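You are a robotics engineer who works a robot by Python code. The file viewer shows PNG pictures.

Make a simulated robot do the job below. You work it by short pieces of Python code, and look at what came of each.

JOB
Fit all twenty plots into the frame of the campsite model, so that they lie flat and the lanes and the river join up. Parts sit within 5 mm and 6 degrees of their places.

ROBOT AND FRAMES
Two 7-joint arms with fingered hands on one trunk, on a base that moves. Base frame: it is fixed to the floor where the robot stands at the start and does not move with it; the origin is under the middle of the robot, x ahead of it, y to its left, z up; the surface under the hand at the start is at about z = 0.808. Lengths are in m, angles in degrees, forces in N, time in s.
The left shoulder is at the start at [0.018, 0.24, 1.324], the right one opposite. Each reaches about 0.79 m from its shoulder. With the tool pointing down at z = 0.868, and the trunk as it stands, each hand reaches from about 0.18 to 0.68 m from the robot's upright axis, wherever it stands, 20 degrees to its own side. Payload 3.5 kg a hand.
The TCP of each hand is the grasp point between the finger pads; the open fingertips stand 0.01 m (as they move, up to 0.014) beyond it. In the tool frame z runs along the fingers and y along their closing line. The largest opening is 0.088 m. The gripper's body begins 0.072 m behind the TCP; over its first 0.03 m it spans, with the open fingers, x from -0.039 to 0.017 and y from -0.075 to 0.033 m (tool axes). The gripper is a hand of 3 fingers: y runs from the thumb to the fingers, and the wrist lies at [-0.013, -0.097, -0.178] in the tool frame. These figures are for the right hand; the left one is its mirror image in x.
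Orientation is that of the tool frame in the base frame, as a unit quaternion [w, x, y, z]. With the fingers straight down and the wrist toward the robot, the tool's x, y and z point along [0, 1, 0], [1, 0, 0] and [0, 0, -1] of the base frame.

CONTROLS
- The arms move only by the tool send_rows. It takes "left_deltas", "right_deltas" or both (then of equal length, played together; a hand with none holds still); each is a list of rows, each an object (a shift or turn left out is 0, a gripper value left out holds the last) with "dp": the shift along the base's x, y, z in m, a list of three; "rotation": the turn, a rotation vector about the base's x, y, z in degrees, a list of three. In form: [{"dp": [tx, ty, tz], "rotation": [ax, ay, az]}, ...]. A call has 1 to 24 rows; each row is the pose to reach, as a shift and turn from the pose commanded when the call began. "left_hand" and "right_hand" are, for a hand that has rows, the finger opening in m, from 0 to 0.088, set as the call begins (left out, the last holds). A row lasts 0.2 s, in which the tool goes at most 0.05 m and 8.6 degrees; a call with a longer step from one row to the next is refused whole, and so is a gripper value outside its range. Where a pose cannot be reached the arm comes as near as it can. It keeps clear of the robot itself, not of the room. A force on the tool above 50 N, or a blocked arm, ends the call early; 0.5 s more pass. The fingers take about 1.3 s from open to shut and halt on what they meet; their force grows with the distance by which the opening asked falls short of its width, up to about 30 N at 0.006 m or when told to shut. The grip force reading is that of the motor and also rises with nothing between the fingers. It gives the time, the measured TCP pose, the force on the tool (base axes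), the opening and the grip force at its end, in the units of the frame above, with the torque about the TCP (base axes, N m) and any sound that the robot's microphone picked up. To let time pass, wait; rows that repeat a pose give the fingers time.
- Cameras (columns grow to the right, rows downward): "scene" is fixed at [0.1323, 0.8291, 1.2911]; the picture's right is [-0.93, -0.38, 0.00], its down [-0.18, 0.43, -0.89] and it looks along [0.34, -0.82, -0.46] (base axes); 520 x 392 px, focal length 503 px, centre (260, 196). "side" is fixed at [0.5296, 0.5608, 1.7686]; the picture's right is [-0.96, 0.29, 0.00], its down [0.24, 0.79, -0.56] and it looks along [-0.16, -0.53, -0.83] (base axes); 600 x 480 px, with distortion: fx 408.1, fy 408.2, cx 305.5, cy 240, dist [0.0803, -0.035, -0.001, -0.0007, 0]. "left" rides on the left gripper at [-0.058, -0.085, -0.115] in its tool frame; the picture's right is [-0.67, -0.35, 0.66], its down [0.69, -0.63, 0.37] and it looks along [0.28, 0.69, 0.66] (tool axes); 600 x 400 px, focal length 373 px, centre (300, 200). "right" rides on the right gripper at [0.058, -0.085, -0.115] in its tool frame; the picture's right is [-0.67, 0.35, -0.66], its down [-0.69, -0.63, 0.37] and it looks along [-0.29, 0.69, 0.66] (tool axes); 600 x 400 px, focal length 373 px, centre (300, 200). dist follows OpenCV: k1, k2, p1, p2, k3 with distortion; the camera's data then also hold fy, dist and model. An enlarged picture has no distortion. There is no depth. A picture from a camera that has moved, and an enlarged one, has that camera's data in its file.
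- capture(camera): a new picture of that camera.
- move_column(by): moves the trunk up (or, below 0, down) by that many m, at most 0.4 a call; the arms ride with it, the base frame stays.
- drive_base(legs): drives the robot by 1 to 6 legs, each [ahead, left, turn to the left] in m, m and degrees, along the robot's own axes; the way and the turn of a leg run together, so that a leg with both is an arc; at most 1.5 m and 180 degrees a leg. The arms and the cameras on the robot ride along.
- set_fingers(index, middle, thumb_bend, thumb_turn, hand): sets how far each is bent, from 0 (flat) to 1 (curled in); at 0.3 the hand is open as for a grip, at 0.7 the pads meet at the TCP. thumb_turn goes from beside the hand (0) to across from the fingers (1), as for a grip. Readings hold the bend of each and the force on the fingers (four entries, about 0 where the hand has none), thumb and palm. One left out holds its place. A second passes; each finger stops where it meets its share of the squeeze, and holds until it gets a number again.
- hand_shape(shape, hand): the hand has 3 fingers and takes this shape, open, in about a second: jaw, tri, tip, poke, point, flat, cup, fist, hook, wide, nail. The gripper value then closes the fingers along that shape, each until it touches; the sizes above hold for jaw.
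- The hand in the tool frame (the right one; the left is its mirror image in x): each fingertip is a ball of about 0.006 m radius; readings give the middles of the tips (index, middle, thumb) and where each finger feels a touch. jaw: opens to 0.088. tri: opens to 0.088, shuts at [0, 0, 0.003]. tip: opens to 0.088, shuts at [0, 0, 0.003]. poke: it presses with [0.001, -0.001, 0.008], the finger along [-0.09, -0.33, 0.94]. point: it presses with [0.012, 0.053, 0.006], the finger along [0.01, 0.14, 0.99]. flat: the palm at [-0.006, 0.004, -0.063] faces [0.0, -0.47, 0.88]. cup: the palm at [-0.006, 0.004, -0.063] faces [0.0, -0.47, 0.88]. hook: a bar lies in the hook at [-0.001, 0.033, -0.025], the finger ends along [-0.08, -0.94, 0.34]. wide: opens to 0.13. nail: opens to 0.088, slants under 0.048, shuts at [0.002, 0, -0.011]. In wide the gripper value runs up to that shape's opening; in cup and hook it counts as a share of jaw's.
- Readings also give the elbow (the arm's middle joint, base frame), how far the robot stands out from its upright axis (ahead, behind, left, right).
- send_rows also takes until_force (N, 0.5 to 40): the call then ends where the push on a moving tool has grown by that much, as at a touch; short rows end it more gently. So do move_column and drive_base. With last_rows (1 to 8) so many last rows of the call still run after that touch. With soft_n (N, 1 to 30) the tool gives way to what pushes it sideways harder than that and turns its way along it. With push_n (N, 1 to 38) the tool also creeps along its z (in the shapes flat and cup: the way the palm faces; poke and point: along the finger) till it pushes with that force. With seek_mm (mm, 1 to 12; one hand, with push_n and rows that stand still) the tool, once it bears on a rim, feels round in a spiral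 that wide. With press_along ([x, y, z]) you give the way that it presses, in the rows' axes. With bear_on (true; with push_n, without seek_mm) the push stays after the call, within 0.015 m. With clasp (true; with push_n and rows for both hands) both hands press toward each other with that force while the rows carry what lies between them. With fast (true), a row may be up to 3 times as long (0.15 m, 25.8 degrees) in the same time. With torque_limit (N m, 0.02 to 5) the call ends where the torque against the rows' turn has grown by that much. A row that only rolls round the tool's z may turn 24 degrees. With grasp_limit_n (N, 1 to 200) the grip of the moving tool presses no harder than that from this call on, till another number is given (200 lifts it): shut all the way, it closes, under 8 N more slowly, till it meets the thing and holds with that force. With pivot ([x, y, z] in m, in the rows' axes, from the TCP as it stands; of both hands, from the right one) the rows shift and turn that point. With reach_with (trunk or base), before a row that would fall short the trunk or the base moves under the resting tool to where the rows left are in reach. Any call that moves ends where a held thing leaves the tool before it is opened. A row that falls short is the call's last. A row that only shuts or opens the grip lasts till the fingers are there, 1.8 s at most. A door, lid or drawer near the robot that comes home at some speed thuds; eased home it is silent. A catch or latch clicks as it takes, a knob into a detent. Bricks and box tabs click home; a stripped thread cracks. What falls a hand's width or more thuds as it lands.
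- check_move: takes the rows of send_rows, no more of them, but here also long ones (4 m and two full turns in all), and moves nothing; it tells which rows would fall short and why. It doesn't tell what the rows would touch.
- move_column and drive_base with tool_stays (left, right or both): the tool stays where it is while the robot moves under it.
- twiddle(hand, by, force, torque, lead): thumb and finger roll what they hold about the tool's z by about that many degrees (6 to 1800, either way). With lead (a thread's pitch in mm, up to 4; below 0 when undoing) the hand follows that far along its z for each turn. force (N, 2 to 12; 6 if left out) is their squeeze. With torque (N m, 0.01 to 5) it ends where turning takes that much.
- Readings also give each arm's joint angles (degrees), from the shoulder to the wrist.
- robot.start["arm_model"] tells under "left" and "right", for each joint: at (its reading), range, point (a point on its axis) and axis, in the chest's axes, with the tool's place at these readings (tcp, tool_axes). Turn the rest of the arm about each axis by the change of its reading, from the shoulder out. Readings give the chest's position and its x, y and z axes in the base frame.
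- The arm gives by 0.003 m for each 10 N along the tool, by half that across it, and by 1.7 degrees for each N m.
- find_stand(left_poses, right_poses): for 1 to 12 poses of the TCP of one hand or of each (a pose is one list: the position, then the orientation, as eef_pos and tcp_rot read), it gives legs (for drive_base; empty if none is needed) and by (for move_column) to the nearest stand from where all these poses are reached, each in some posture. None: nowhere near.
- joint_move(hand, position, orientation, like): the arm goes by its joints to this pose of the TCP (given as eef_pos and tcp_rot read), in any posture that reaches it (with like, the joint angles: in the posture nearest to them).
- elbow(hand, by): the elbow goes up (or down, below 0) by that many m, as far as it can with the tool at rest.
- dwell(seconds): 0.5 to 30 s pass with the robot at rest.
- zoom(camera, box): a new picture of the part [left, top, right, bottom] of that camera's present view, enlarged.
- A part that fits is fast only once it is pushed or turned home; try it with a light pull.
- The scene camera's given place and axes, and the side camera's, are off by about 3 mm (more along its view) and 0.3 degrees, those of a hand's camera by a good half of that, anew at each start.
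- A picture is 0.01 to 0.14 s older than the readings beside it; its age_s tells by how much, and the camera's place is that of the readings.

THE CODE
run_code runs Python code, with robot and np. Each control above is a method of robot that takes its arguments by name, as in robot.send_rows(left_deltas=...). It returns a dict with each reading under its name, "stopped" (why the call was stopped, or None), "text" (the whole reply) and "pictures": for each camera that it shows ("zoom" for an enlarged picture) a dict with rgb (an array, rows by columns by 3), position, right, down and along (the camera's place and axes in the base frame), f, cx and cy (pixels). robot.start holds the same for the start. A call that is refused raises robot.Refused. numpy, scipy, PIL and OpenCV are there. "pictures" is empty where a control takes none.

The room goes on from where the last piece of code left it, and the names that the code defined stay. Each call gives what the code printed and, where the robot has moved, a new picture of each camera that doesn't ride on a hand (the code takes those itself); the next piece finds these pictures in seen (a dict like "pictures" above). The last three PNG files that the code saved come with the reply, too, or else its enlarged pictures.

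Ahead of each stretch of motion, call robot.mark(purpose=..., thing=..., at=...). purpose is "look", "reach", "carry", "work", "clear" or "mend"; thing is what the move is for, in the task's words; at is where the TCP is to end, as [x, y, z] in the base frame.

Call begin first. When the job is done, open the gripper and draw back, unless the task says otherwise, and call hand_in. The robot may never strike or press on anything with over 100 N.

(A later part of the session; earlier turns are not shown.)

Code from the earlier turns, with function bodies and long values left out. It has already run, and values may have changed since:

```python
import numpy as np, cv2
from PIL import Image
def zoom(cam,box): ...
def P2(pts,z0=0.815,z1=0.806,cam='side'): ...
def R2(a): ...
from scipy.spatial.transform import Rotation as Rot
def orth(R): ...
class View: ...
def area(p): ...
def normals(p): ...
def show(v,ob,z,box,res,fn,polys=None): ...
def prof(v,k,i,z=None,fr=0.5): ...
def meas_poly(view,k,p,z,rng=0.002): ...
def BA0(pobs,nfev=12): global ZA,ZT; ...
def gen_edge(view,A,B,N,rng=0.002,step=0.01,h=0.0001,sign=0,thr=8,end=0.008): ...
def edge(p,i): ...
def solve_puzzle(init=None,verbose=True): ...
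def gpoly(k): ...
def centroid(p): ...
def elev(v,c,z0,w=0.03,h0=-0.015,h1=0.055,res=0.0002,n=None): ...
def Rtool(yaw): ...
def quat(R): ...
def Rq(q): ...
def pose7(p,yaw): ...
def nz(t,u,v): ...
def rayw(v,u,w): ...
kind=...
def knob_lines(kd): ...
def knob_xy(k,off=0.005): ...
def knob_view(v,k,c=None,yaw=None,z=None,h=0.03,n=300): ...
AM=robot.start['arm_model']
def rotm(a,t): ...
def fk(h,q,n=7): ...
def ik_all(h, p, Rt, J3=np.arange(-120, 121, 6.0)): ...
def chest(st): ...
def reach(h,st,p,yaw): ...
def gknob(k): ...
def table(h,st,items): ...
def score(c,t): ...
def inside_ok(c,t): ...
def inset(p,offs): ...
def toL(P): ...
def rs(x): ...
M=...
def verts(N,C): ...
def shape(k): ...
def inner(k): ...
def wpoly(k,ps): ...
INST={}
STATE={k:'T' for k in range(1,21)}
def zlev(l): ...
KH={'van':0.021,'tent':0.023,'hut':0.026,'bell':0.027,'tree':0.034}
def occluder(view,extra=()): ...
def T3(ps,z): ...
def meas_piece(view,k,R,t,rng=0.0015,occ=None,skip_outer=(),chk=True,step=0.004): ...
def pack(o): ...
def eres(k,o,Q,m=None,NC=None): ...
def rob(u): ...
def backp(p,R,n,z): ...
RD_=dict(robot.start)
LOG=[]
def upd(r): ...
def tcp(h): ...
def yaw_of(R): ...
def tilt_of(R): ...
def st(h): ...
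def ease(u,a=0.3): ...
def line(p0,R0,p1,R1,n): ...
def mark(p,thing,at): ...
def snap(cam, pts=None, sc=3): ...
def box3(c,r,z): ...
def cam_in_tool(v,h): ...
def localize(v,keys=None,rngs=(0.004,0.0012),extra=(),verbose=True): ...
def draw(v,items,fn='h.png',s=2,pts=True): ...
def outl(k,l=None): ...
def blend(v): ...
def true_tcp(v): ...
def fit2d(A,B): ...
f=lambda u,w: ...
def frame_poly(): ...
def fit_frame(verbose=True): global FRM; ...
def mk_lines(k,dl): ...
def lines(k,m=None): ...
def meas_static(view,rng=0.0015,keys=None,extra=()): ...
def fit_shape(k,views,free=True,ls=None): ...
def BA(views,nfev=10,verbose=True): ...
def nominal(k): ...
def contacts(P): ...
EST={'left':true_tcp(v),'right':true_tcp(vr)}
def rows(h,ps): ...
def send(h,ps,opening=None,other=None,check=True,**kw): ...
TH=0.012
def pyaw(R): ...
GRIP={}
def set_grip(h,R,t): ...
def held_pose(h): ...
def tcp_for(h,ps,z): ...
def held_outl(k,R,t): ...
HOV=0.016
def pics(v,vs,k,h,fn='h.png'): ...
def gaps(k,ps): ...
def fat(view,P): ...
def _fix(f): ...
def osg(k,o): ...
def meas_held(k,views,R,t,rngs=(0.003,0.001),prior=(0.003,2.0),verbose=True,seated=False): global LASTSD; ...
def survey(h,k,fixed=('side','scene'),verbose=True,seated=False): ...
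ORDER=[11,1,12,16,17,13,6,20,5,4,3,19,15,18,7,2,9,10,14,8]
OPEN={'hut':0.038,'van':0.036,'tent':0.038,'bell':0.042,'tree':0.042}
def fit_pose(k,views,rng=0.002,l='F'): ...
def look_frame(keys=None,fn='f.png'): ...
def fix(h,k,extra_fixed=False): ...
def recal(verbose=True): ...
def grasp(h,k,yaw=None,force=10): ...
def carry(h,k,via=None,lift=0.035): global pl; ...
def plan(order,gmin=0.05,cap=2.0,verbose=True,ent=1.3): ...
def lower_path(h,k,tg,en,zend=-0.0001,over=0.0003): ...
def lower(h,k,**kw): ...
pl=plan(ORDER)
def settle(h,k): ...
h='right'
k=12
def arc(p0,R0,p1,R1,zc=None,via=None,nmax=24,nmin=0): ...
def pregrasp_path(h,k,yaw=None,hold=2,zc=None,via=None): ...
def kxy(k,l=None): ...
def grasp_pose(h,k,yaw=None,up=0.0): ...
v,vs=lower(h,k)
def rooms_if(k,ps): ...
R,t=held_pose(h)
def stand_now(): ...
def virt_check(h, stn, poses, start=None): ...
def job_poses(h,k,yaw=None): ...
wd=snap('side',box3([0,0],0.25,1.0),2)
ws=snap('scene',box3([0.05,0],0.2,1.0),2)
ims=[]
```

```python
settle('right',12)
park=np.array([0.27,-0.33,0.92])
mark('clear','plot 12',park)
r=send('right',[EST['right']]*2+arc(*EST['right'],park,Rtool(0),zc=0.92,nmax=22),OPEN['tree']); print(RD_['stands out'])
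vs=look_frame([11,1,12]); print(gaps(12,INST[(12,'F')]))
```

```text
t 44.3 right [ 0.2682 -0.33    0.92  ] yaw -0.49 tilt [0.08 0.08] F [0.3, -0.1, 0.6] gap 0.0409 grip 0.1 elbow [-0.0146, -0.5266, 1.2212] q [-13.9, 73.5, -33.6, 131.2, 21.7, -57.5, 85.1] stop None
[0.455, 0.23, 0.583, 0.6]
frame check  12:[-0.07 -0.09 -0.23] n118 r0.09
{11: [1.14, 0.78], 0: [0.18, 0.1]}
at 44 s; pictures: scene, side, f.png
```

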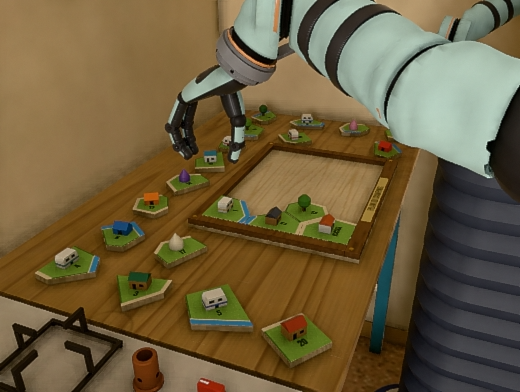

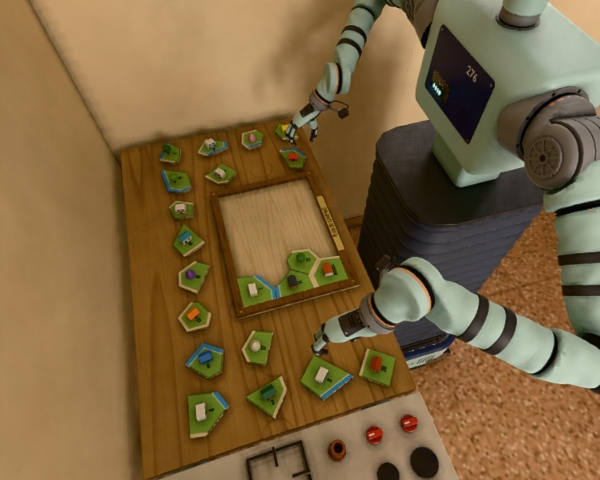

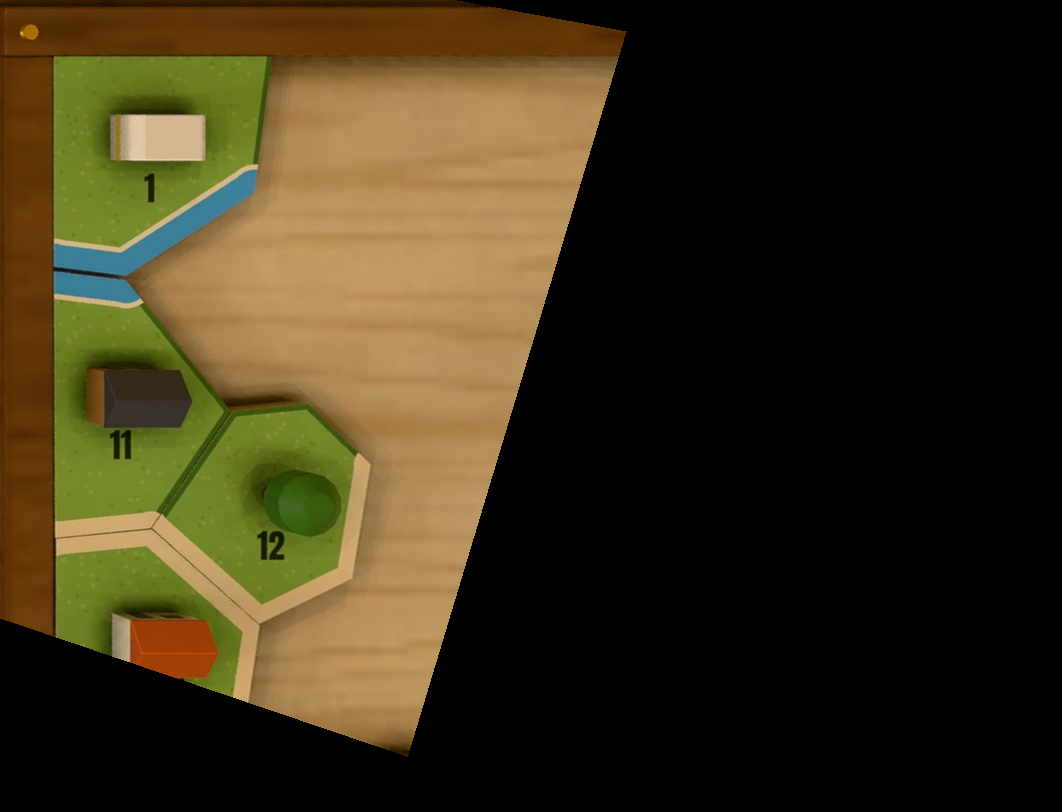

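```python
print(LOG[-1])
za=zoom('scene',[170,0,300,130]); zb=zoom('side',[20,20,170,180]); zc=zoom('side',[300,0,450,120])
Image.fromarray(za['rgb']).save('s1.png'); Image.fromarray(zb['rgb']).save('s2.png'); Image.fromarray(zc['rgb']).save('s3.png')
```

```text
clock: 44.3
left_eef_pos: [0.4002, 0.3316, 1.0594]
left_tcp_rot: [0.001, 0.707, 0.707, -0.001]
left_force: [-0.5, -0.5, -0.1]
left_moment: [0.01, 0.02, 0.02]
left_finger_gap: 0.0418
left_grasp_force: 0.2
left_shape: jaw
left_bend: [0.51, 0.51, 0.5, 1.0]
left_finger forces: [0.0, 0.1, 0.0, 0.1, 0.0, 0.0]
left_fingertips: [[-0.0058, 0.0278, 0.0032], [0.0091, 0.0273, 0.0033], [0.0007, -0.0284, 0.0022]]
left_joint angles: [7.4, 63.1, -10.7, 126.6, 68.7, -88.4, 66.7]
left_elbow: [0.0691, 0.5036, 1.1859]
right_eef_pos: [0.2682, -0.33, 0.92]
right_tcp_rot: [0.0, 0.71, 0.704, 0.001]
right_force: [0.3, -0.1, 0.6]
right_moment: [0.02, 0.0, -0.01]
right_finger_gap: 0.0409
right_grasp_force: 0.1
right_shape: jaw
right_bend: [0.52, 0.51, 0.51, 1.0]
right_finger forces: [0.0, 0.0, 0.0, 0.0, 0.1, 0.0]
right_fingertips: [[0.0049, 0.026, 0.0034], [-0.0096, 0.0272, 0.0034], [0.0003, -0.0289, 0.0031]]
right_joint angles: [-13.9, 73.5, -33.6, 131.2, 21.7, -57.5, 85.1]
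right_elbow: [-0.0146, -0.5266, 1.2212]
right joints allow a turn about the tool's z of: [110.0, -40.0]
trunk travel left (down, up): [-0.397, 0.058]
robot x, y, heading: [-0.002, -0.0011, 0.0]
stands out: [0.455, 0.23, 0.583, 0.6]
chest position: [-0.0272, 0.0001, 1.324]
chest axes: [[0.9999, 0.0, -0.0106], [0.0, 1.0, 0.0001], [0.0106, -0.0001, 0.9999]]
at 44 s; pictures: s1.png, s2.png, s3.png
```

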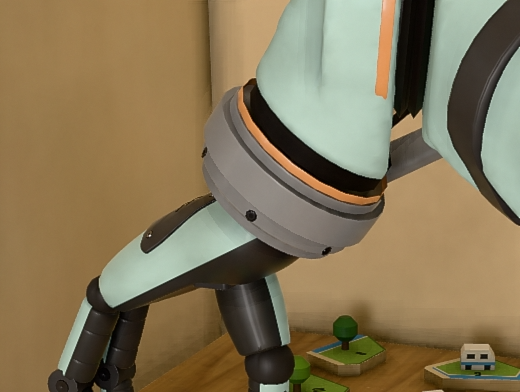

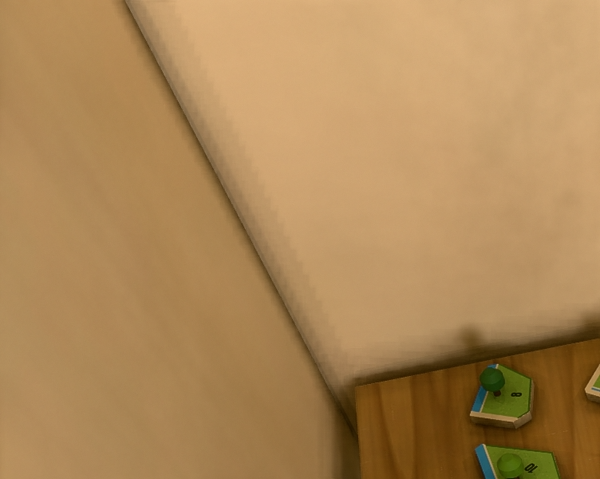

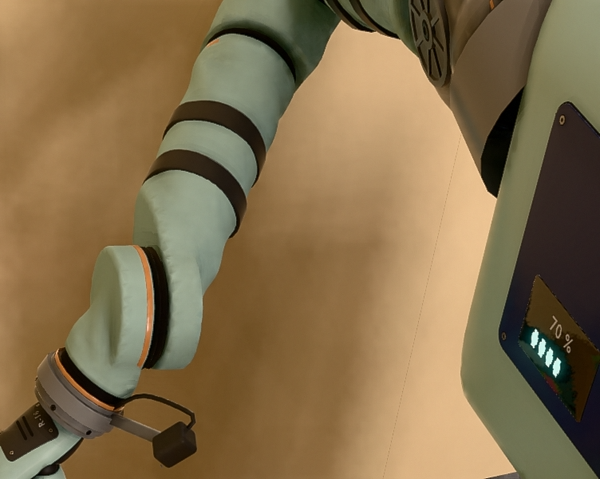

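```python
wa=View('scene',[za]); wb=View('side',[zb])
A=[];B=[]
for w,pts in((wa,[(207,20),(211,90),(219,320)]),(wb,[(126,3),(240,220),(350,425)])):
    for u,q in pts:
        p,d=rayw(w,u,q); n=np.array([d[1],-d[0]]); n/=np.linalg.norm(n); A.append(n); B.append(n@p[:2])
x,res_,*_=np.linalg.lstsq(np.array(A),np.array(B),rcond=None); print('room corner',x,np.array(A)@x-B)
import re
def parse(t,key):
    m=re.search(re.escape(key)+r': (\[.*\])',t); return np.array(eval(m.group(1)))
def fk_full(h,q):
    m=AM[h]; R,t,pts,axs=fk(h,q); T0=orth(np.array(m['tool_axes']).T); p=R@np.array(m['tcp'])+t
    J=np.array([np.r_[np.cross(a,p-c),a] for a,c in zip(axs,pts)]).T
    return p,R@T0,J,pts
def sim(h,q,ps,c,Rc,W=np.ones(7),gain=0.0,qr=None,sub=2):
    q=np.array(q,float); out=[]; rg=np.array(AM[h]['range']); Wi=np.diag(1/W)
    for p,R in ps:
        p=Rc.T@(p-c); R=Rc.T@R
        for s in range(sub+2):
            p0,R0,J,pts=fk_full(h,q); e=np.r_[p-p0,Rot.from_matrix(R@R0.T).as_rotvec()]/max(sub-s,1)
            Jp=Wi@J.T@np.linalg.inv(J@Wi@J.T+1e-6*np.eye(6)); dq=np.degrees(Jp@e)
            if gain and s<sub: dq+=(np.eye(7)-Jp@J)@(gain/sub*(qr-q))
            q=np.clip(q+np.clip(dq,-25,25),rg[:,0],rg[:,1])
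        out.append(np.r_[q,Rc@fk_full(h,q)[3][3]+c])
    return np.array(out)
TR=[]; prev=robot.start['text']
for t in LOG:
    for hh in('left','right'):
        a=[parse(x,hh+'_'+n) for x in(prev,t) for n in('eef_pos','tcp_rot','joint angles')]
        if np.linalg.norm(a[0]-a[3])>0.01:
            far=np.linalg.norm(a[0][:2]-a[3][:2])>0.05
            ps=arc(a[0],Rq(a[1]),a[3],Rq(a[4]),zc=0.885) if far else line(a[0],Rq(a[1]),a[3],Rq(a[4]),7 if abs(a[0][2]-a[3][2])<0.02 else 4)
            TR.append((hh,a[2],ps,a[5]))
    prev=t
c,Rc=chest((-0.002,-0.001,0,0))
for hh,q0,ps,q1 in TR:
    o=sim(hh,q0,ps,c,Rc); print(hh,len(ps),q0.round(),'->',q1.round(),'pinv',o[-1,:7].round())
```

```text
room corner [ 0.8496 -0.59  ] [ 0.0002 -0.0009  0.0007  0.0005  0.0007 -0.0012]
left 12 [  15.   -5.   -8.  138.   54. -154.   70.] -> [-11.  19. -10. 112.  68. -85. -25.] pinv [-12.  14.  -7. 111.  68. -88. -27.]
left 4 [-11.  19. -10. 112.  68. -85. -25.] -> [-12.  17. -11. 105.  66. -78. -33.] pinv [-12.  17. -11. 104.  66. -78. -34.]
left 15 [-12.  17. -11. 105.  66. -78. -33.] -> [ 10.   4. -32.  90.   8. -77.  61.] pinv [  2. -17. -12.  89.  -6. -67.  32.]
left 7 [ 10.   4. -32.  90.   8. -77.  61.] -> [ 16.  13. -44.  88.  12. -77.  76.] pinv [  9.   4. -33.  87.   5. -73.  63.]
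left 15 [ 16.  13. -44.  88.  12. -77.  76.] -> [  12.    6.  -25.   89.   13. -117.  125.] pinv [   9.   -3.  -16.   89.   -2. -109.  112.]
left 4 [  12.    6.  -25.   89.   13. -117.  125.] -> [  14.    8.  -29.   82.   11. -110.  127.] pinv [  14.    7.  -28.   81.   11. -109.  127.]
left 15 [  14.    8.  -29.   82.   11. -110.  127.] -> [ 38.  13. -52.  66.  24. -68.  78.] pinv [ 38.  13. -53.  65.  24. -67.  78.]
left 7 [ 38.  13. -52.  66.  24. -68.  78.] -> [ 38.  14. -54.  63.  23. -62.  78.] pinv [ 38.  13. -53.  62.  23. -61.  76.]
left 13 [ 38.  14. -54.  63.  23. -62.  78.] -> [  7.  63. -11. 127.  69. -88.  67.] pinv [  8.  64. -11. 126.  69. -88.  67.]
right 12 [  13.   -4.  -20.  127.   34. -131.   65.] -> [ 11.  29.  10.  76.  91. -97. -45.] pinv [  13.   22.   19.   75.   86. -104.  -46.]
right 4 [ 11.  29.  10.  76.  91. -97. -45.] -> [ 12.  27.  10.  68.  88. -92. -54.] pinv [ 12.  26.  10.  67.  87. -92. -54.]
right 18 [ 12.  27.  10.  68.  88. -92. -54.] -> [  18.   -1.  -52.   84.    9. -104.  108.] pinv [ -1. -23. -27.  82. -27. -80.  74.]
right 7 [  18.   -1.  -52.   84.    9. -104.  108.] -> [  21.   -0.  -55.   80.   10. -103.  112.] pinv [  19.   -2.  -53.   79.    7. -101.  110.]
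right 14 [  21.   -0.  -55.   80.   10. -103.  112.] -> [-14.  74. -34. 131.  22. -58.  85.] pinv [-13.  74. -35. 131.  21. -57.  86.]
at 44 s; pictures: none, as the robot has not moved
```

```python
WALL=-0.59
mark('clear','right arm, away from the wall',EST['right'][0])
r=upd(robot.elbow(hand='right',by=-0.17)); st('right'); print(RD_['stands out'])
```

```text
t 45.9 right [ 0.2691 -0.3298  0.9219] yaw -0.49 tilt [0.08 0.08] F [0.0, 0.0, 0.4] gap 0.0409 grip 0.0 elbow [-0.1121, -0.3227, 1.0588] q [-27.5, 17.1, 6.9, 130.1, 43.7, -78.2, 21.1] stop None
[0.455, 0.23, 0.584, 0.396]
at 46 s; pictures: scene, side
```

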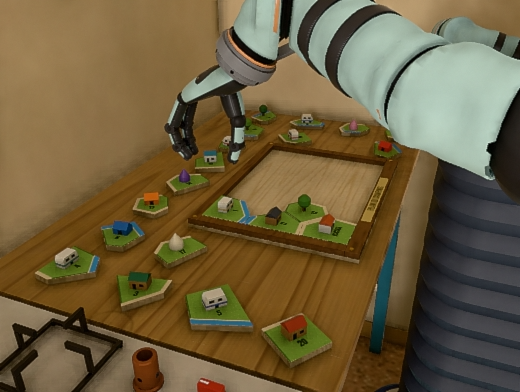

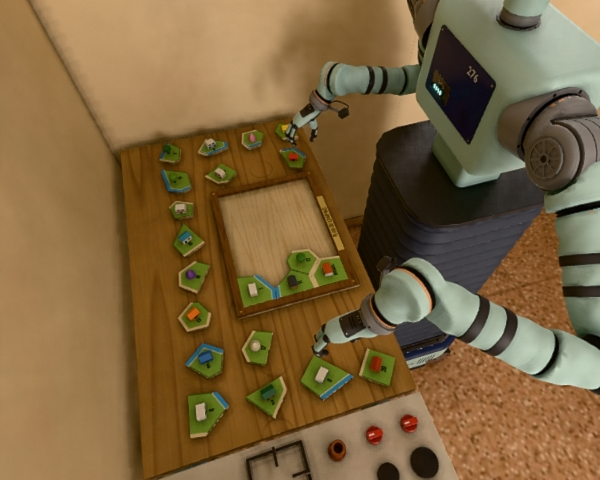

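```python
mark('reach','plot 16',grasp_pose('left',16,-50)[0])
r=upd(robot.drive_base(legs=[[0.002,-0.02,-30]])); print(r['stopped'],RD_['robot x, y, heading'],RD_['stands out']); st('left'); st('right')
assert r['stopped'] is None and tcp('right')[0][0]<0.11
r=upd(robot.move_column(by=-0.14)); print(r['text'])
```

```text
stopped in leg 1: the robot was blocked (the scanner: something stands in the base's way); the commanded pose is now the measured one [0.0003, -0.0156, -27.6] [0.455, 0.259, 0.583, 0.396]
t 51.9 left [0.5022 0.0952 1.0614] yaw -27.23 tilt [-0.2  -0.12] F [-0.4, 0.2, 0.4] gap 0.0418 grip 0.0 elbow [0.2901, 0.3992, 1.1872] q [7.4, 63.1, -10.7, 126.5, 68.6, -88.4, 66.7] stop stopped in leg 1: the robot was blocked (the scanner: something stands in the base's way); the commanded pose is now the measured one
t 51.9 right [ 0.0872 -0.4347  0.9207] yaw -27.74 tilt [ 0.16 -0.04] F [-0.1, -0.7, 0.1] gap 0.0409 grip 0.1 elbow [-0.2487, -0.2557, 1.0616] q [-27.4, 17.2, 6.7, 130.2, 43.4, -78.2, 21.4] stop stopped in leg 1: the robot was blocked (the scanner: something stands in the base's way); the commanded pose is now the measured one
Traceback (most recent call last):
  File "code48", line 4, in <module>
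    assert r['stopped'] is None and tcp('right')[0][0]<0.11
           ^^^^^^^^^^^^^^^^^^^^^^^^^^^^^^^^^^^^^^^^^^^^^^^^
AssertionError
at 52 s; pictures: scene, side
```

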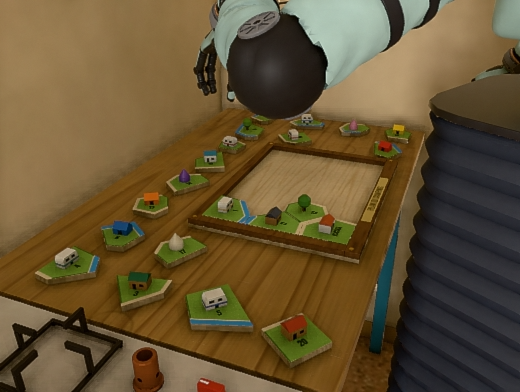

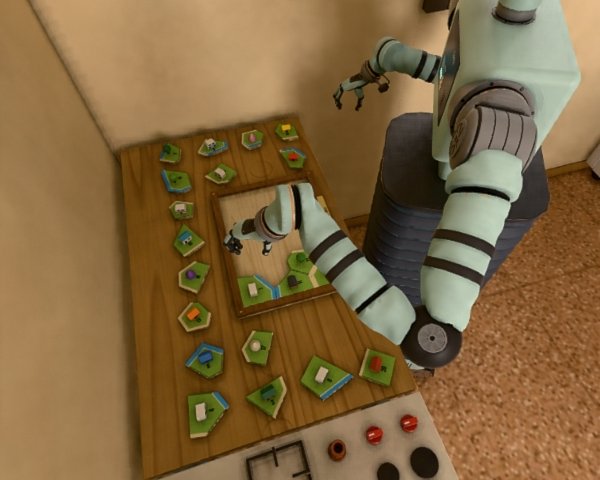

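```python
EST={hh:tcp(hh) for hh in('left','right')}; s0=stand_now(); print(s0)
for dz in(-0.14,-0.17):
    stn=(s0[0],s0[1],s0[2],dz); print(stn)
    for j,y in((16,-45),(17,-55),(13,None),(6,None),(20,None),(5,None),(4,None),(3,None)):
        ps=job_poses('left',j,y); c,Rc=chest(stn); D=[ik_all('left',Rc.T@(p-c),Rc.T@R,np.array([0.]))[2] for p,R in(ps[1],ps[4])]
        if j==20: ps=ps[:3]+[(np.array([0.48,0.08,0.89]),Rtool(-20))]+ps[3:]
        print('  ',j,np.round(D,3),virt_check('left',stn,ps))
```

```text
(0.0003, -0.0156, -27.6, -0.0005999999999999339)
(0.0003, -0.0156, -27.6, -0.14)
   16 [0.533 0.264] every row is in reach
   17 [0.426 0.311] every row is in reach
   13 [0.539 0.327] every row is in reach
   6 [0.573 0.331] every row is in reach
   20 [0.287 0.468] left hand would fall short: row 5 (row 5: the arm would meet the robot's body; short by 0.041 m and 2.0 degrees; another posture of the arm reaches the last pose; with reach_with the robot looks for a place from which the rows are in reach)
   5 [0.352 0.543] every row is in reach
   4 [0.517 0.489] every row is in reach
   3 [0.494 0.437] every row is in reach
(0.0003, -0.0156, -27.6, -0.17)
   16 [0.523 0.245] left hand would fall short: row 4, 6 (row 4: joint 4 at its end (1 is at the shoulder); short by 0.032 m and 3.0 degrees; the last pose is in reach with the trunk moved by 0.05 m; with reach_with the robot looks for a place from which the rows are in reach)
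   17 [0.413 0.295] every row is in reach
   13 [0.529 0.312] every row is in reach
   6 [0.564 0.316] every row is in reach
   20 [0.269 0.458] left hand would fall short: row 4 (row 4: joint 1, 4 at its end (1 is at the shoulder); short by 0.255 m and 14.0 degrees; another posture of the arm reaches the last pose; with reach_with the robot looks for a place from which the rows are in reach)
   5 [0.338 0.534] every row is in reach
   4 [0.507 0.479] every row is in reach
   3 [0.484 0.426] every row is in reach
at 52 s; pictures: scene, side
```

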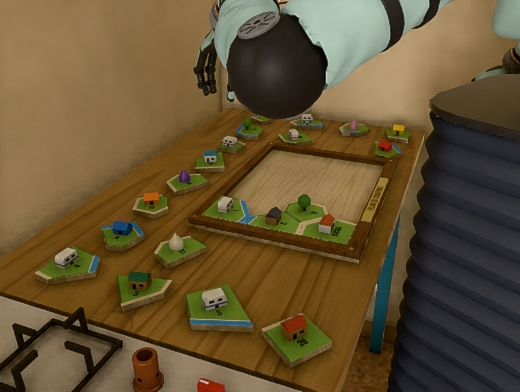

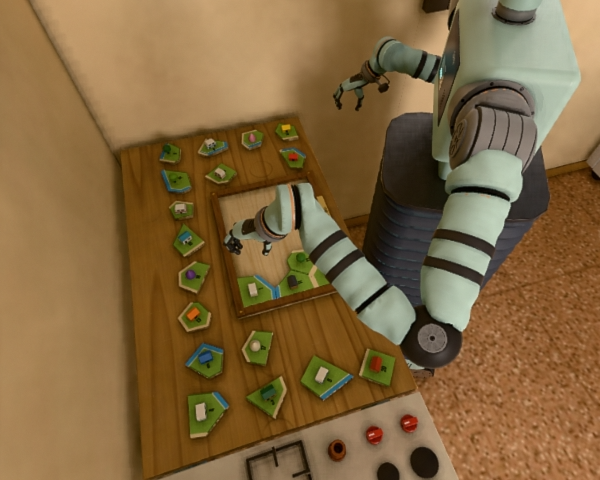

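```python
def chest_now(): return np.array(RD_['chest position']),orth(np.array(RD_['chest axes']).T)
def elbow_pred(h,ps,q=None,ch=None,verbose=True):
    o=sim(h,RD_[h+'_joint angles'] if q is None else q,ps,*(chest_now() if ch is None else ch)); E=o[:,7:]; over=E[:,0]>0.15
    zmin=E[over,2].min() if over.any() else 9
    if verbose: print('   elbow pred',h,'end',E[-1].round(2),'q',o[-1,:7].round().astype(int),'min y %.3f min z over table %.3f'%(E[:,1].min(),zmin))
    return E[:,1].min(),zmin,o
_send=send
def send(h,ps,opening=None,other=None,check=True,**kw):
    if check and len(ps)>8:
        for hh,pp in [(h,ps)]+([('left' if h=='right' else 'right',other[0])] if other else []):
            y,z,o=elbow_pred(hh,pp)
            if y<-0.495 or z<0.905: raise RuntimeError('elbow too near')
    return _send(h,ps,opening,other,check,**kw)
r=upd(robot.move_column(by=-0.14)); print(r['stopped'],RD_['chest position']); st('left'); st('right')
EST={hh:tcp(hh) for hh in('left','right')}
h='left'; k=16
r=send(h,pregrasp_path(h,k,-45,hold=0),OPEN[kind[k]])
v=fix(h,k); draw(v,[(outl(j),(255,0,255)) for j in (k,15,13)]);
```

```text
None [0.0004, -0.0179, 1.1806]
t 54.1 left [0.5039 0.0948 0.9214] yaw -27.23 tilt [-0.1  -0.06] F [0.3, -0.5, 0.2] gap 0.0418 grip 0.1 elbow [0.3197, 0.4187, 1.1294] q [9.5, 81.7, -16.3, 132.8, 65.4, -73.7, 76.6] stop None
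t 54.1 right [ 0.0864 -0.434   0.7806] yaw -27.74 tilt [ 0.06 -0.1 ] F [-0.1, -0.3, -0.2] gap 0.0409 grip 0.1 elbow [-0.2766, -0.308, 0.9565] q [-29.5, 30.1, 2.2, 134.3, 39.8, -69.7, 33.0] stop None
   elbow pred left end [0.41 0.25 1.04] q [ 45  49 -34  79  73 -65  26] min y 0.251 min z over table 1.041
t 56.4 left [ 0.6663 -0.0388  0.8582] yaw -45.08 tilt [-0.26  0.02] F [0.7, -0.3, 0.1] gap 0.0418 grip 0.0 elbow [0.4142, 0.2513, 1.0426] q [45.0, 49.4, -34.8, 79.2, 72.8, -64.7, 26.8] stop None
fix true-est [ 0.16 -1.08 -1.55] [-0.06  0.22 -0.15] d [ 0.07 -0.27 -0.72] {15: (83, 0.09), 16: (59, 0.07)}
at 56 s; pictures: scene, side, h.png
```

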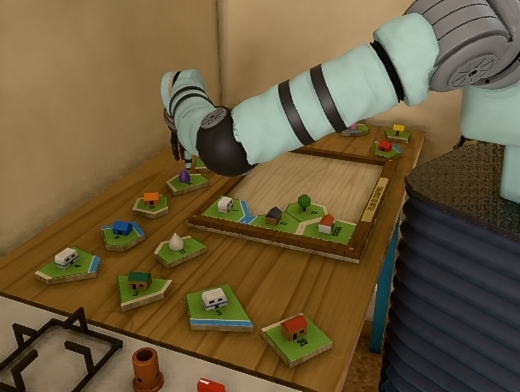

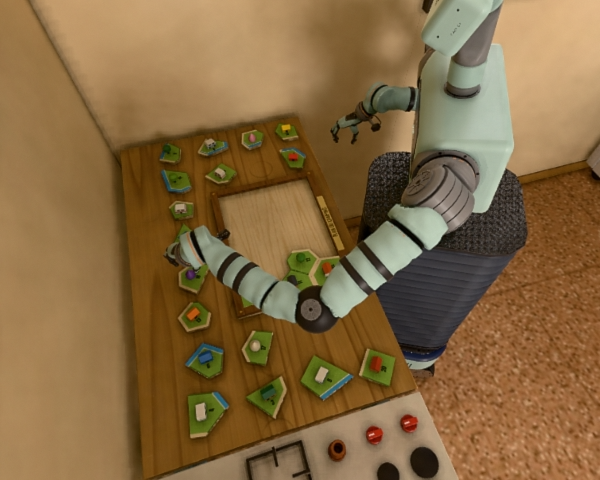

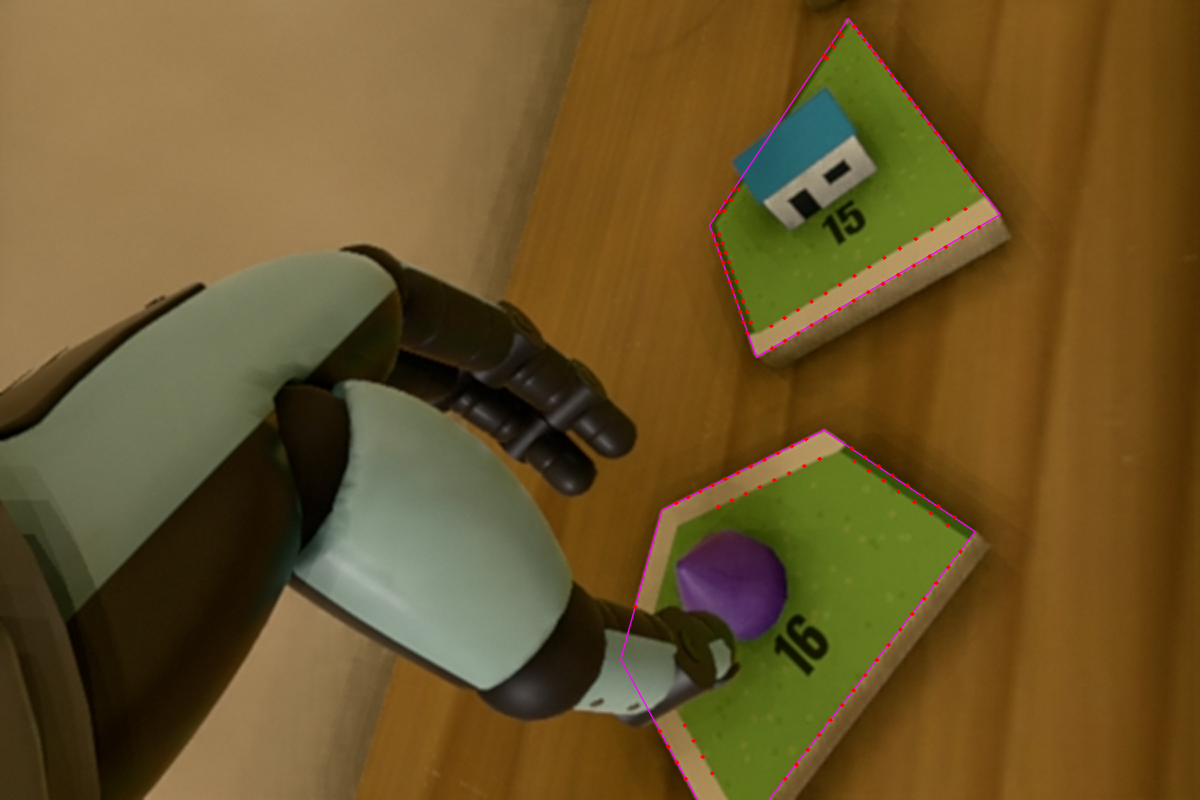

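```python
v,vs=grasp(h,k,-45)
vz=snap('scene',box3(kxy(k,'T'),0.02,0.82),6); Image.fromarray(vz.ts[-1]['rgb']).save('s.png'); pics(v,vs,k,h)
```

```text
t 57.6 left [ 0.6667 -0.0376  0.823 ] yaw -44.97 tilt [-0.15  0.06] F [-0.1, 0.1, -0.5] gap 0.0418 grip 0.1 elbow [0.4076, 0.2462, 1.0301] q [43.2, 46.9, -35.5, 75.3, 70.0, -59.8, 23.2] stop None
t 59.1 left [ 0.6667 -0.0376  0.823 ] yaw -44.97 tilt [-0.15  0.06] F [-0.1, 0.6, 0.5] gap 0.0203 grip 9.6 elbow [0.4076, 0.2462, 1.0301] q [43.2, 46.9, -35.5, 75.3, 70.0, -59.8, 23.3] stop None
   fingers [4.4, 2.0, 0.0, 0.0, 6.7, 0.0] tips [[-5.2, 14.1, 2.7], [9.4, 14.1, 2.8], [0.5, -18.2, 1.9]] touch [[-0.0045, 0.0099, 0.0027], [0.0074, 0.0102, 0.0031], [-0.0004, -0.0127, 0.0022]]
held 16 [666.97 -35.13 811.44] yaw -31.00 tilt [-0.02  0.1 ] moved [-0.42  0.17 -0.2 ] sd [0.07 0.1  0.08 0.08 0.09 0.12] [('left', 72, '0234', 0.05), ('side', 56, '014', 0.06), ('scene', 100, '01234', 0.05)] static 66 0.12
   true-est [-0.18  0.53 -0.18] [-0.08  0.18  0.04] d [ 0.51  0.73 -0.62] seen [15]
at 59 s; pictures: scene, side, s.png, h.png
```

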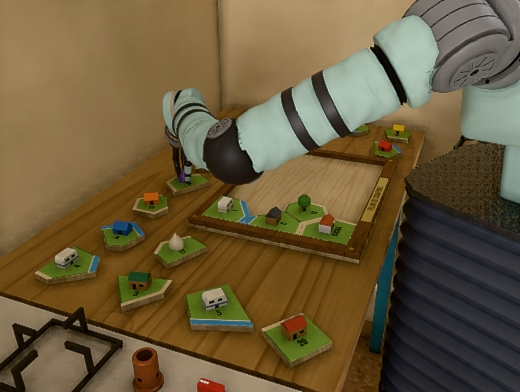

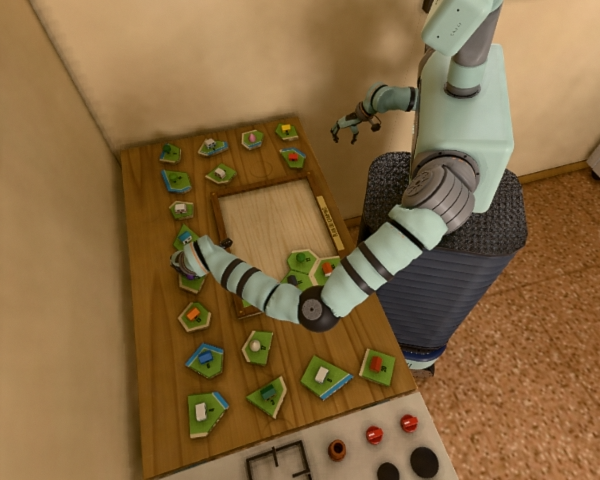

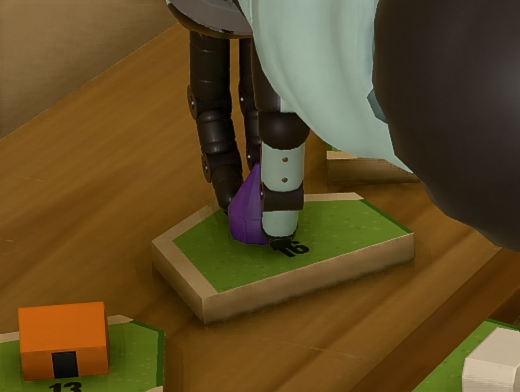

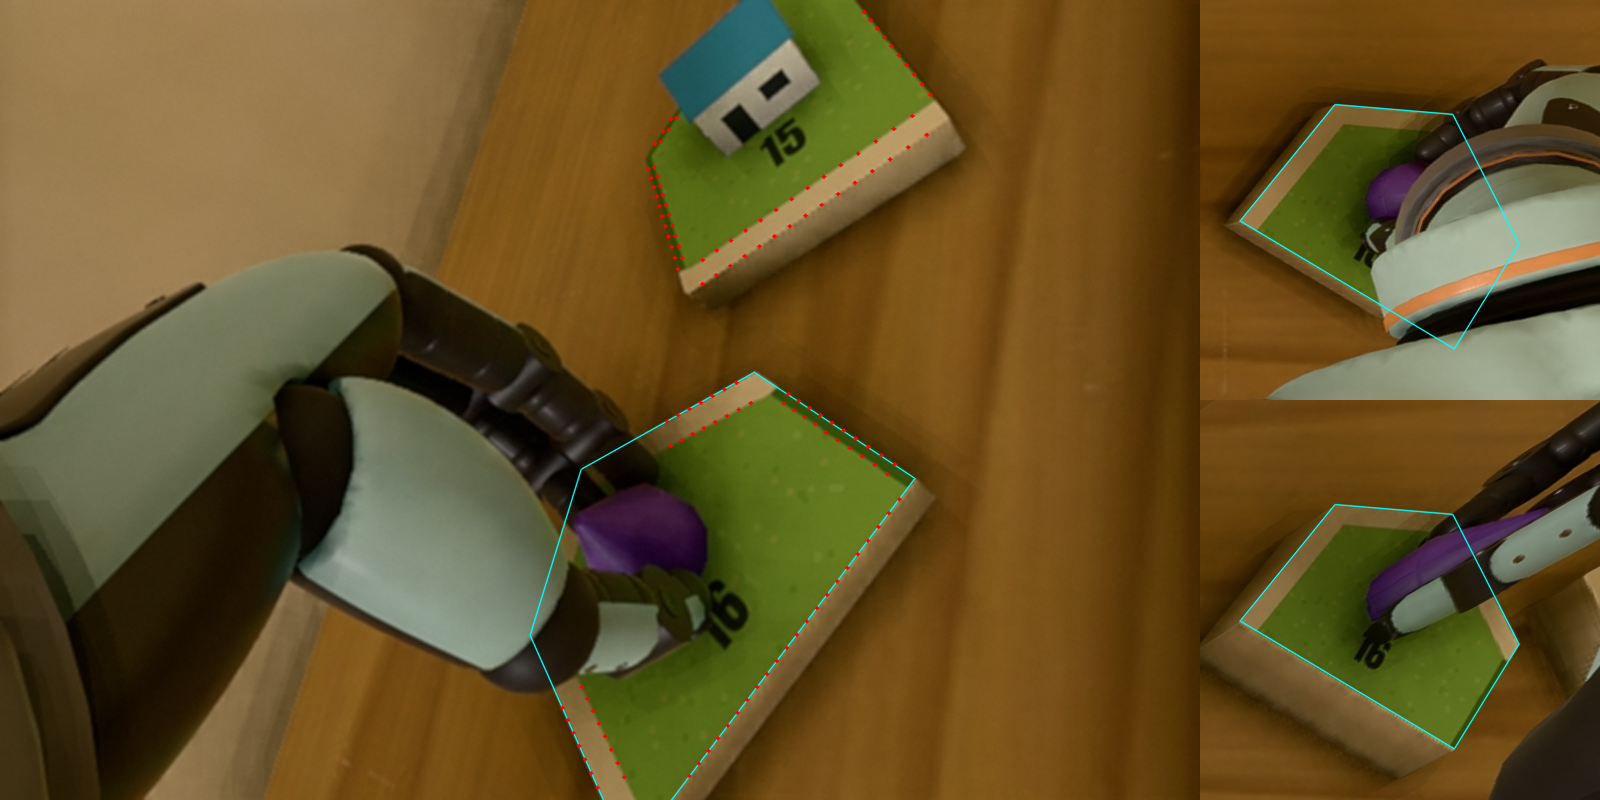

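```python
def pdist(q,P):
    e=np.roll(P,-1,0)-P; t=np.clip(((q-P)*e).sum(1)/(e*e).sum(1),0,1); d=np.linalg.norm(P+t[:,None]*e-q,axis=1).min()
    cr=e[:,0]*(q-P)[:,1]-e[:,1]*(q-P)[:,0]; return -d if (cr<0).all() or (cr>0).all() else d
def clearance(h,k,ps,lag=0.0):
    # least distance between the carried plot (or the fingertips) and any standing grip
    pp=[EST[h]]+ps; best=(9,None); K=[(j,kxy(j),zlev(l)+KH[kind[j]]+(0.003 if j==0 else 0),0.013 if kind[j] in('bell','tree') else 0.018) for j,l in STATE.items() if l in'TF']
    for (p0,R0),(p1,R1) in zip(pp[:-1],pp[1:]):
        for u in(0.25,0.5,0.75,1):
            p=p0+(p1-p0)*u; R=Rot.from_rotvec(Rot.from_matrix(R1@R0.T).as_rotvec()*u).as_matrix()@R0
            O=held_outl(k,R@GRIP[h][0],p+R@GRIP[h][1]); zb=O[:,2].min()-TH
            for j,c,zt,rr in K:
                if np.linalg.norm(c-p[:2])>0.12: continue
                d=np.hypot(max(pdist(c,O[:,:2])-rr,0),max(zb-zt,0))
                if d<best[0]: best=(d,j)
    return best
def carry(h,k,via=None,lift=0.035):
    global pl
    pl=plan(ORDER); mark('carry','plot %d'%k,tcp_for(h,pl[k][0],M['ZA'])[0])
    p1,R1=tcp_for(h,pl[k][1],M['ZA']+HOV); end=clearance(h,k,[(p1,R1)]*1) if False else None
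    for lf in np.arange(lift,0.08,0.005):
        ps=arc(*EST[h],p1,R1,zc=p1[2]+lf,via=via); c=clearance(h,k,ps)
        if c[0]>0.008: break
    print('   lift %.3f clearance %.1f mm to'%(lf,c[0]*1e3),c[1],len(ps),'rows'); assert c[0]>0.005
    r=send(h,ps)
    v,vs=survey(h,k); R,t=held_pose(h); print('to entry',((pl[k][1][:2]-t[:2])*1e3).round(2),round(pl[k][1][2]-pyaw(R),2),'height %.2f'%((t[2]-M['ZA'])*1e3)); return v,vs
v,vs=carry(h,k,via=[0.48,-0.07]); pics(v,vs,k,h)
```

```text
16 target [-0.14  0.74 -0.  ] entry [ 1.14 -3.38  0.  ] room 2.00 {12: [1.28, 1.48], 0: [0.05, 0.15], 'fr-10': [0.44, 0.22]}
room {16: 2.0, 17: 2.0, 13: 2.0, 6: 2.0, 20: 2.0, 5: 2.0, 4: 2.0, 3: 2.0, 19: 2.0, 15: 2.0, 18: 2.0, 7: 2.0, 2: 1.21, 9: 2.0, 10: 1.55, 14: 1.96, 8: 1.21}
   lift 0.035 clearance 8.2 mm to 12 17 rows
   elbow pred left end [0.29 0.27 0.93] q [  19   36  -59  144   50 -147  138] min y 0.246 min z over table 0.910
Traceback (most recent call last):
  File "code52", line 27, in <module>
    v,vs=carry(h,k,via=[0.48,-0.07]); pics(v,vs,k,h)
         ~~~~~^^^^^^^^^^^^^^^^^^^^^^
  File "code52", line 25, in carry
    r=send(h,ps)
  File "code50", line 14, in send
    return _send(h,ps,opening,other,check,**kw)
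  File "code27", line 14, in send
    if 'every row is in reach' not in c['text']: raise RuntimeError(c['text'])
                                                 ^^^^^^^^^^^^^^^^^^^^^^^^^^^^^
RuntimeError: left hand would fall short: row 13, 14, 15 (row 13: joint 4 at its end (1 is at the shoulder); short by 0.022 m and 2.0 degrees; another posture of the arm reaches the last pose; with reach_with the robot looks for a place from which the rows are in reach)
left fingertips at the last pose, as now bent (base frame): [[0.322, -0.035, 0.845], [0.325, -0.021, 0.845], [0.293, -0.023, 0.846]]
at 59 s; pictures: scene, side
```

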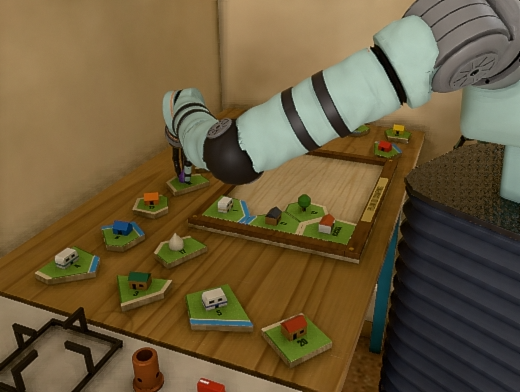

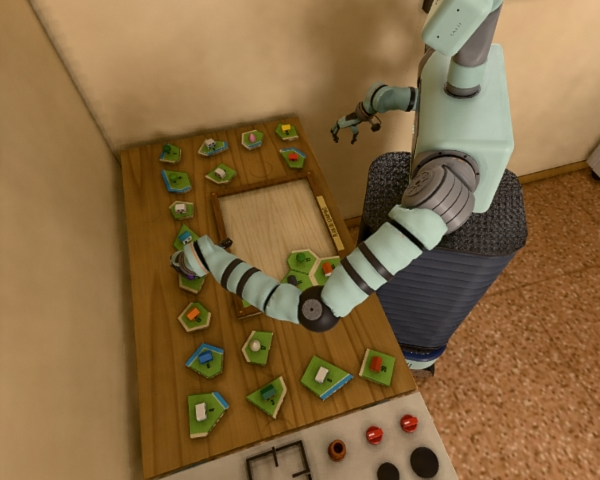

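```python
p1,R1=tcp_for(h,pl[k][1],M['ZA']+HOV); c0,Rc=chest_now()
for up in(0,0.03,0.05):
    for via,lf in(([0.47,-0.10],0.008),([0.48,-0.07],0.035)):
        p0=EST[h][0]+[0,0,up]; ps=arc(p0,EST[h][1],p1,R1,zc=p1[2]+lf,via=via); ps2=ps+[tcp_for(h,pl[k][0],M['ZA'])]
        print(up,via,clearance(h,k,ps)); y,z,o=elbow_pred(h,ps2,ch=(c0+[0,0,up],Rc)); print('    J4 max',o[:,3].max(),'J6 min',o[:,5].min())
s0=stand_now()
for dz in(-0.09,-0.11):
    stn=(s0[0],s0[1],s0[2],dz); print(stn)
    for j,y in((17,-55),(13,None),(6,None),(20,None),(5,None),(4,None),(3,None)):
        ps=job_poses('left',j,y); c,Rc=chest(stn); D=[ik_all('left',Rc.T@(p-c),Rc.T@R,np.array([0.]))[2] for p,R in(ps[1],ps[4])]
        if j==20: ps=ps[:3]+[(np.array([0.48,0.08,0.89]),Rtool(-20))]+ps[3:]
        print('  ',j,np.round(D,3),virt_check('left',stn,ps))
```

```text
0 [0.47, -0.1] (np.float64(0.018843192415454943), 12)
   elbow pred left end [0.25 0.28 0.91] q [  10   33  -55  142   36 -136  122] min y 0.235 min z over table 0.903
    J4 max 144.0 J6 min -143.16276566095763
0 [0.48, -0.07] (np.float64(0.00820876567046187), 12)
   elbow pred left end [0.3  0.28 0.94] q [  20   39  -63  143   46 -141  138] min y 0.246 min z over table 0.910
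    J4 max 144.0 J6 min -159.0381289159652
0.03 [0.47, -0.1] (np.float64(0.0189448908802249), 12)
   elbow pred left end [0.22 0.29 0.94] q [   4   31  -53  137   23 -122  111] min y 0.237 min z over table 0.929
    J4 max 140.04695132217574 J6 min -128.57785479595054
0.03 [0.48, -0.07] (np.float64(0.00820876567046187), 12)
   elbow pred left end [0.26 0.29 0.95] q [  11   36  -59  138   30 -127  122] min y 0.245 min z over table 0.935
    J4 max 143.5147892041991 J6 min -139.76162545753365
0.05 [0.47, -0.1] (np.float64(0.0189448908802249), 12)
   elbow pred left end [0.22 0.3  0.96] q [   5   33  -55  134   21 -117  112] min y 0.237 min z over table 0.949
    J4 max 139.32650872006366 J6 min -127.45650871482653
0.05 [0.48, -0.07] (np.float64(0.008043478258694194), 12)
   elbow pred left end [0.23 0.3  0.96] q [   7   34  -56  134   22 -119  114] min y 0.246 min z over table 0.952
    J4 max 140.52525645288898 J6 min -130.21554794547646
(0.0003, -0.0156, -27.6, -0.09)
   17 [0.449 0.342] every row is in reach
   13 [0.558 0.356] every row is in reach
   6 [0.591 0.36 ] every row is in reach
   20 [0.321 0.489] left hand would fall short: row 5 (row 5: the arm would meet the robot's body; short by 0.056 m and 4.0 degrees; another posture of the arm reaches the last pose; with reach_with the robot looks for a place from which the rows are in reach)
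   5 [0.381 0.561] every row is in reach
   4 [0.536 0.509] every row is in reach
   3 [0.515 0.459] every row is in reach
(0.0003, -0.0156, -27.6, -0.11)
   17 [0.439 0.329] every row is in reach
   13 [0.55  0.344] every row is in reach
   6 [0.583 0.348] every row is in reach
   20 [0.307 0.48 ] left hand would fall short: row 5 (row 5: the arm would meet the robot's body; short by 0.069 m and 4.0 degrees; another posture of the arm reaches the last pose; with reach_with the robot looks for a place from which the rows are in reach)
   5 [0.369 0.553] every row is in reach
   4 [0.528 0.501] every row is in reach
   3 [0.506 0.45 ] every row is in reach
at 59 s; pictures: scene, side
```

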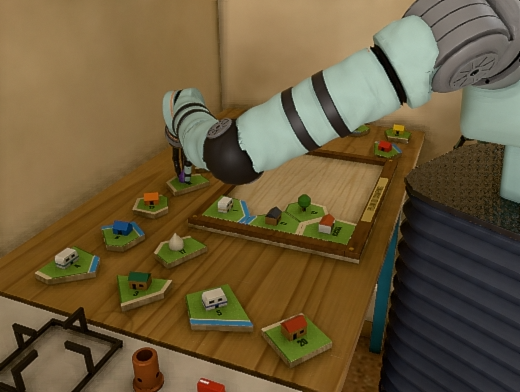

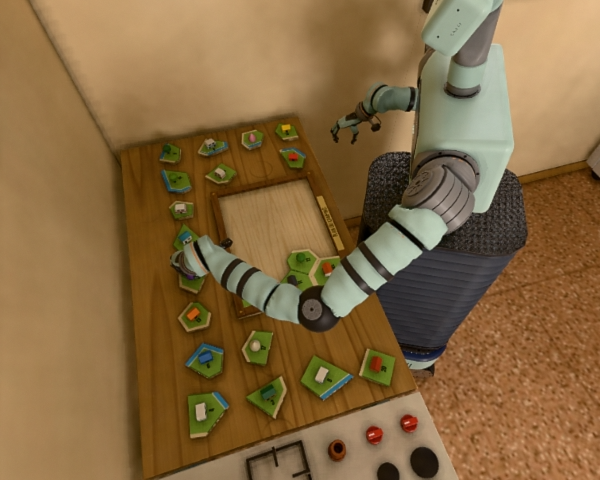

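```python
mark('carry','plot 16',tcp_for(h,pl[k][0],M['ZA'])[0])
def column(by):
    r=upd(robot.move_column(by=by)); print('column',r['stopped'],RD_['chest position'])
    for hh in EST:
        e=(EST[hh][0]+[0,0,by],EST[hh][1]); EST[hh]=e if np.linalg.norm(e[0]-tcp(hh)[0])<0.004 else tcp(hh)
    st('left'); st('right')
column(0.04)
v,vs=carry(h,k,via=[0.47,-0.10],lift=0.015); pics(v,vs,k,h)
```

```text
column None [-0.0079, -0.0153, 1.2208]
t 60.2 left [ 0.6674 -0.0368  0.8625] yaw -45.08 tilt [0.17 0.19] F [-0.7, 1.7, -1.6] gap 0.0184 grip 10.3 elbow [0.3953, 0.2359, 1.0683] q [42.5, 43.4, -33.8, 71.0, 69.3, -60.5, 20.1] stop None
t 60.2 right [ 0.0872 -0.4352  0.8189] yaw -27.74 tilt [0.2  0.12] F [-0.2, -0.3, 0.3] gap 0.0409 grip 0.1 elbow [-0.2828, -0.3346, 1.0098] q [-29.0, 35.7, -1.3, 132.7, 38.5, -68.1, 38.6] stop None
16 target [-0.14  0.74 -0.  ] entry [ 1.14 -3.38  0.  ] room 2.00 {12: [1.28, 1.48], 0: [0.05, 0.15], 'fr-10': [0.44, 0.22]}
room {16: 2.0, 17: 2.0, 13: 2.0, 6: 2.0, 20: 2.0, 5: 2.0, 4: 2.0, 3: 2.0, 19: 2.0, 15: 2.0, 18: 2.0, 7: 2.0, 2: 1.21, 9: 2.0, 10: 1.55, 14: 1.96, 8: 1.21}
   lift 0.015 clearance 18.9 mm to 12 17 rows
   elbow pred left end [0.2  0.28 0.94] q [   2   28  -50  137   23 -122  106] min y 0.234 min z over table 0.937
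t 64.5 left [ 0.3095 -0.0278  0.8468] yaw -13.65 tilt [0.18 0.14] F [0.2, 0.7, 0.7] gap 0.0167 grip 9.8 elbow [0.192, 0.2816, 0.9416] q [1.5, 26.7, -49.1, 136.2, 23.0, -122.5, 105.3] stop None
held 16 [308.98 -24.71 835.44] yaw 1.57 tilt [-0.22 -1.71] moved [-0.31  0.58 -0.26] sd [0.07 0.11 0.14 0.22 0.19 0.15] [('left', 64, '0234', 0.06), ('side', 54, '0124', 0.13), ('scene', 35, '01', 0.15)] static 70 0.24
   true-est [ 1.14 -1.29  0.6 ] [ 0.15 -0.39  0.3 ] d [-0.1   0.72 -1.17] seen [11, 15, 0]
to entry [-0.93  0.7 ] -1.54 height 16.15
at 65 s; pictures: scene, side, h.png
```

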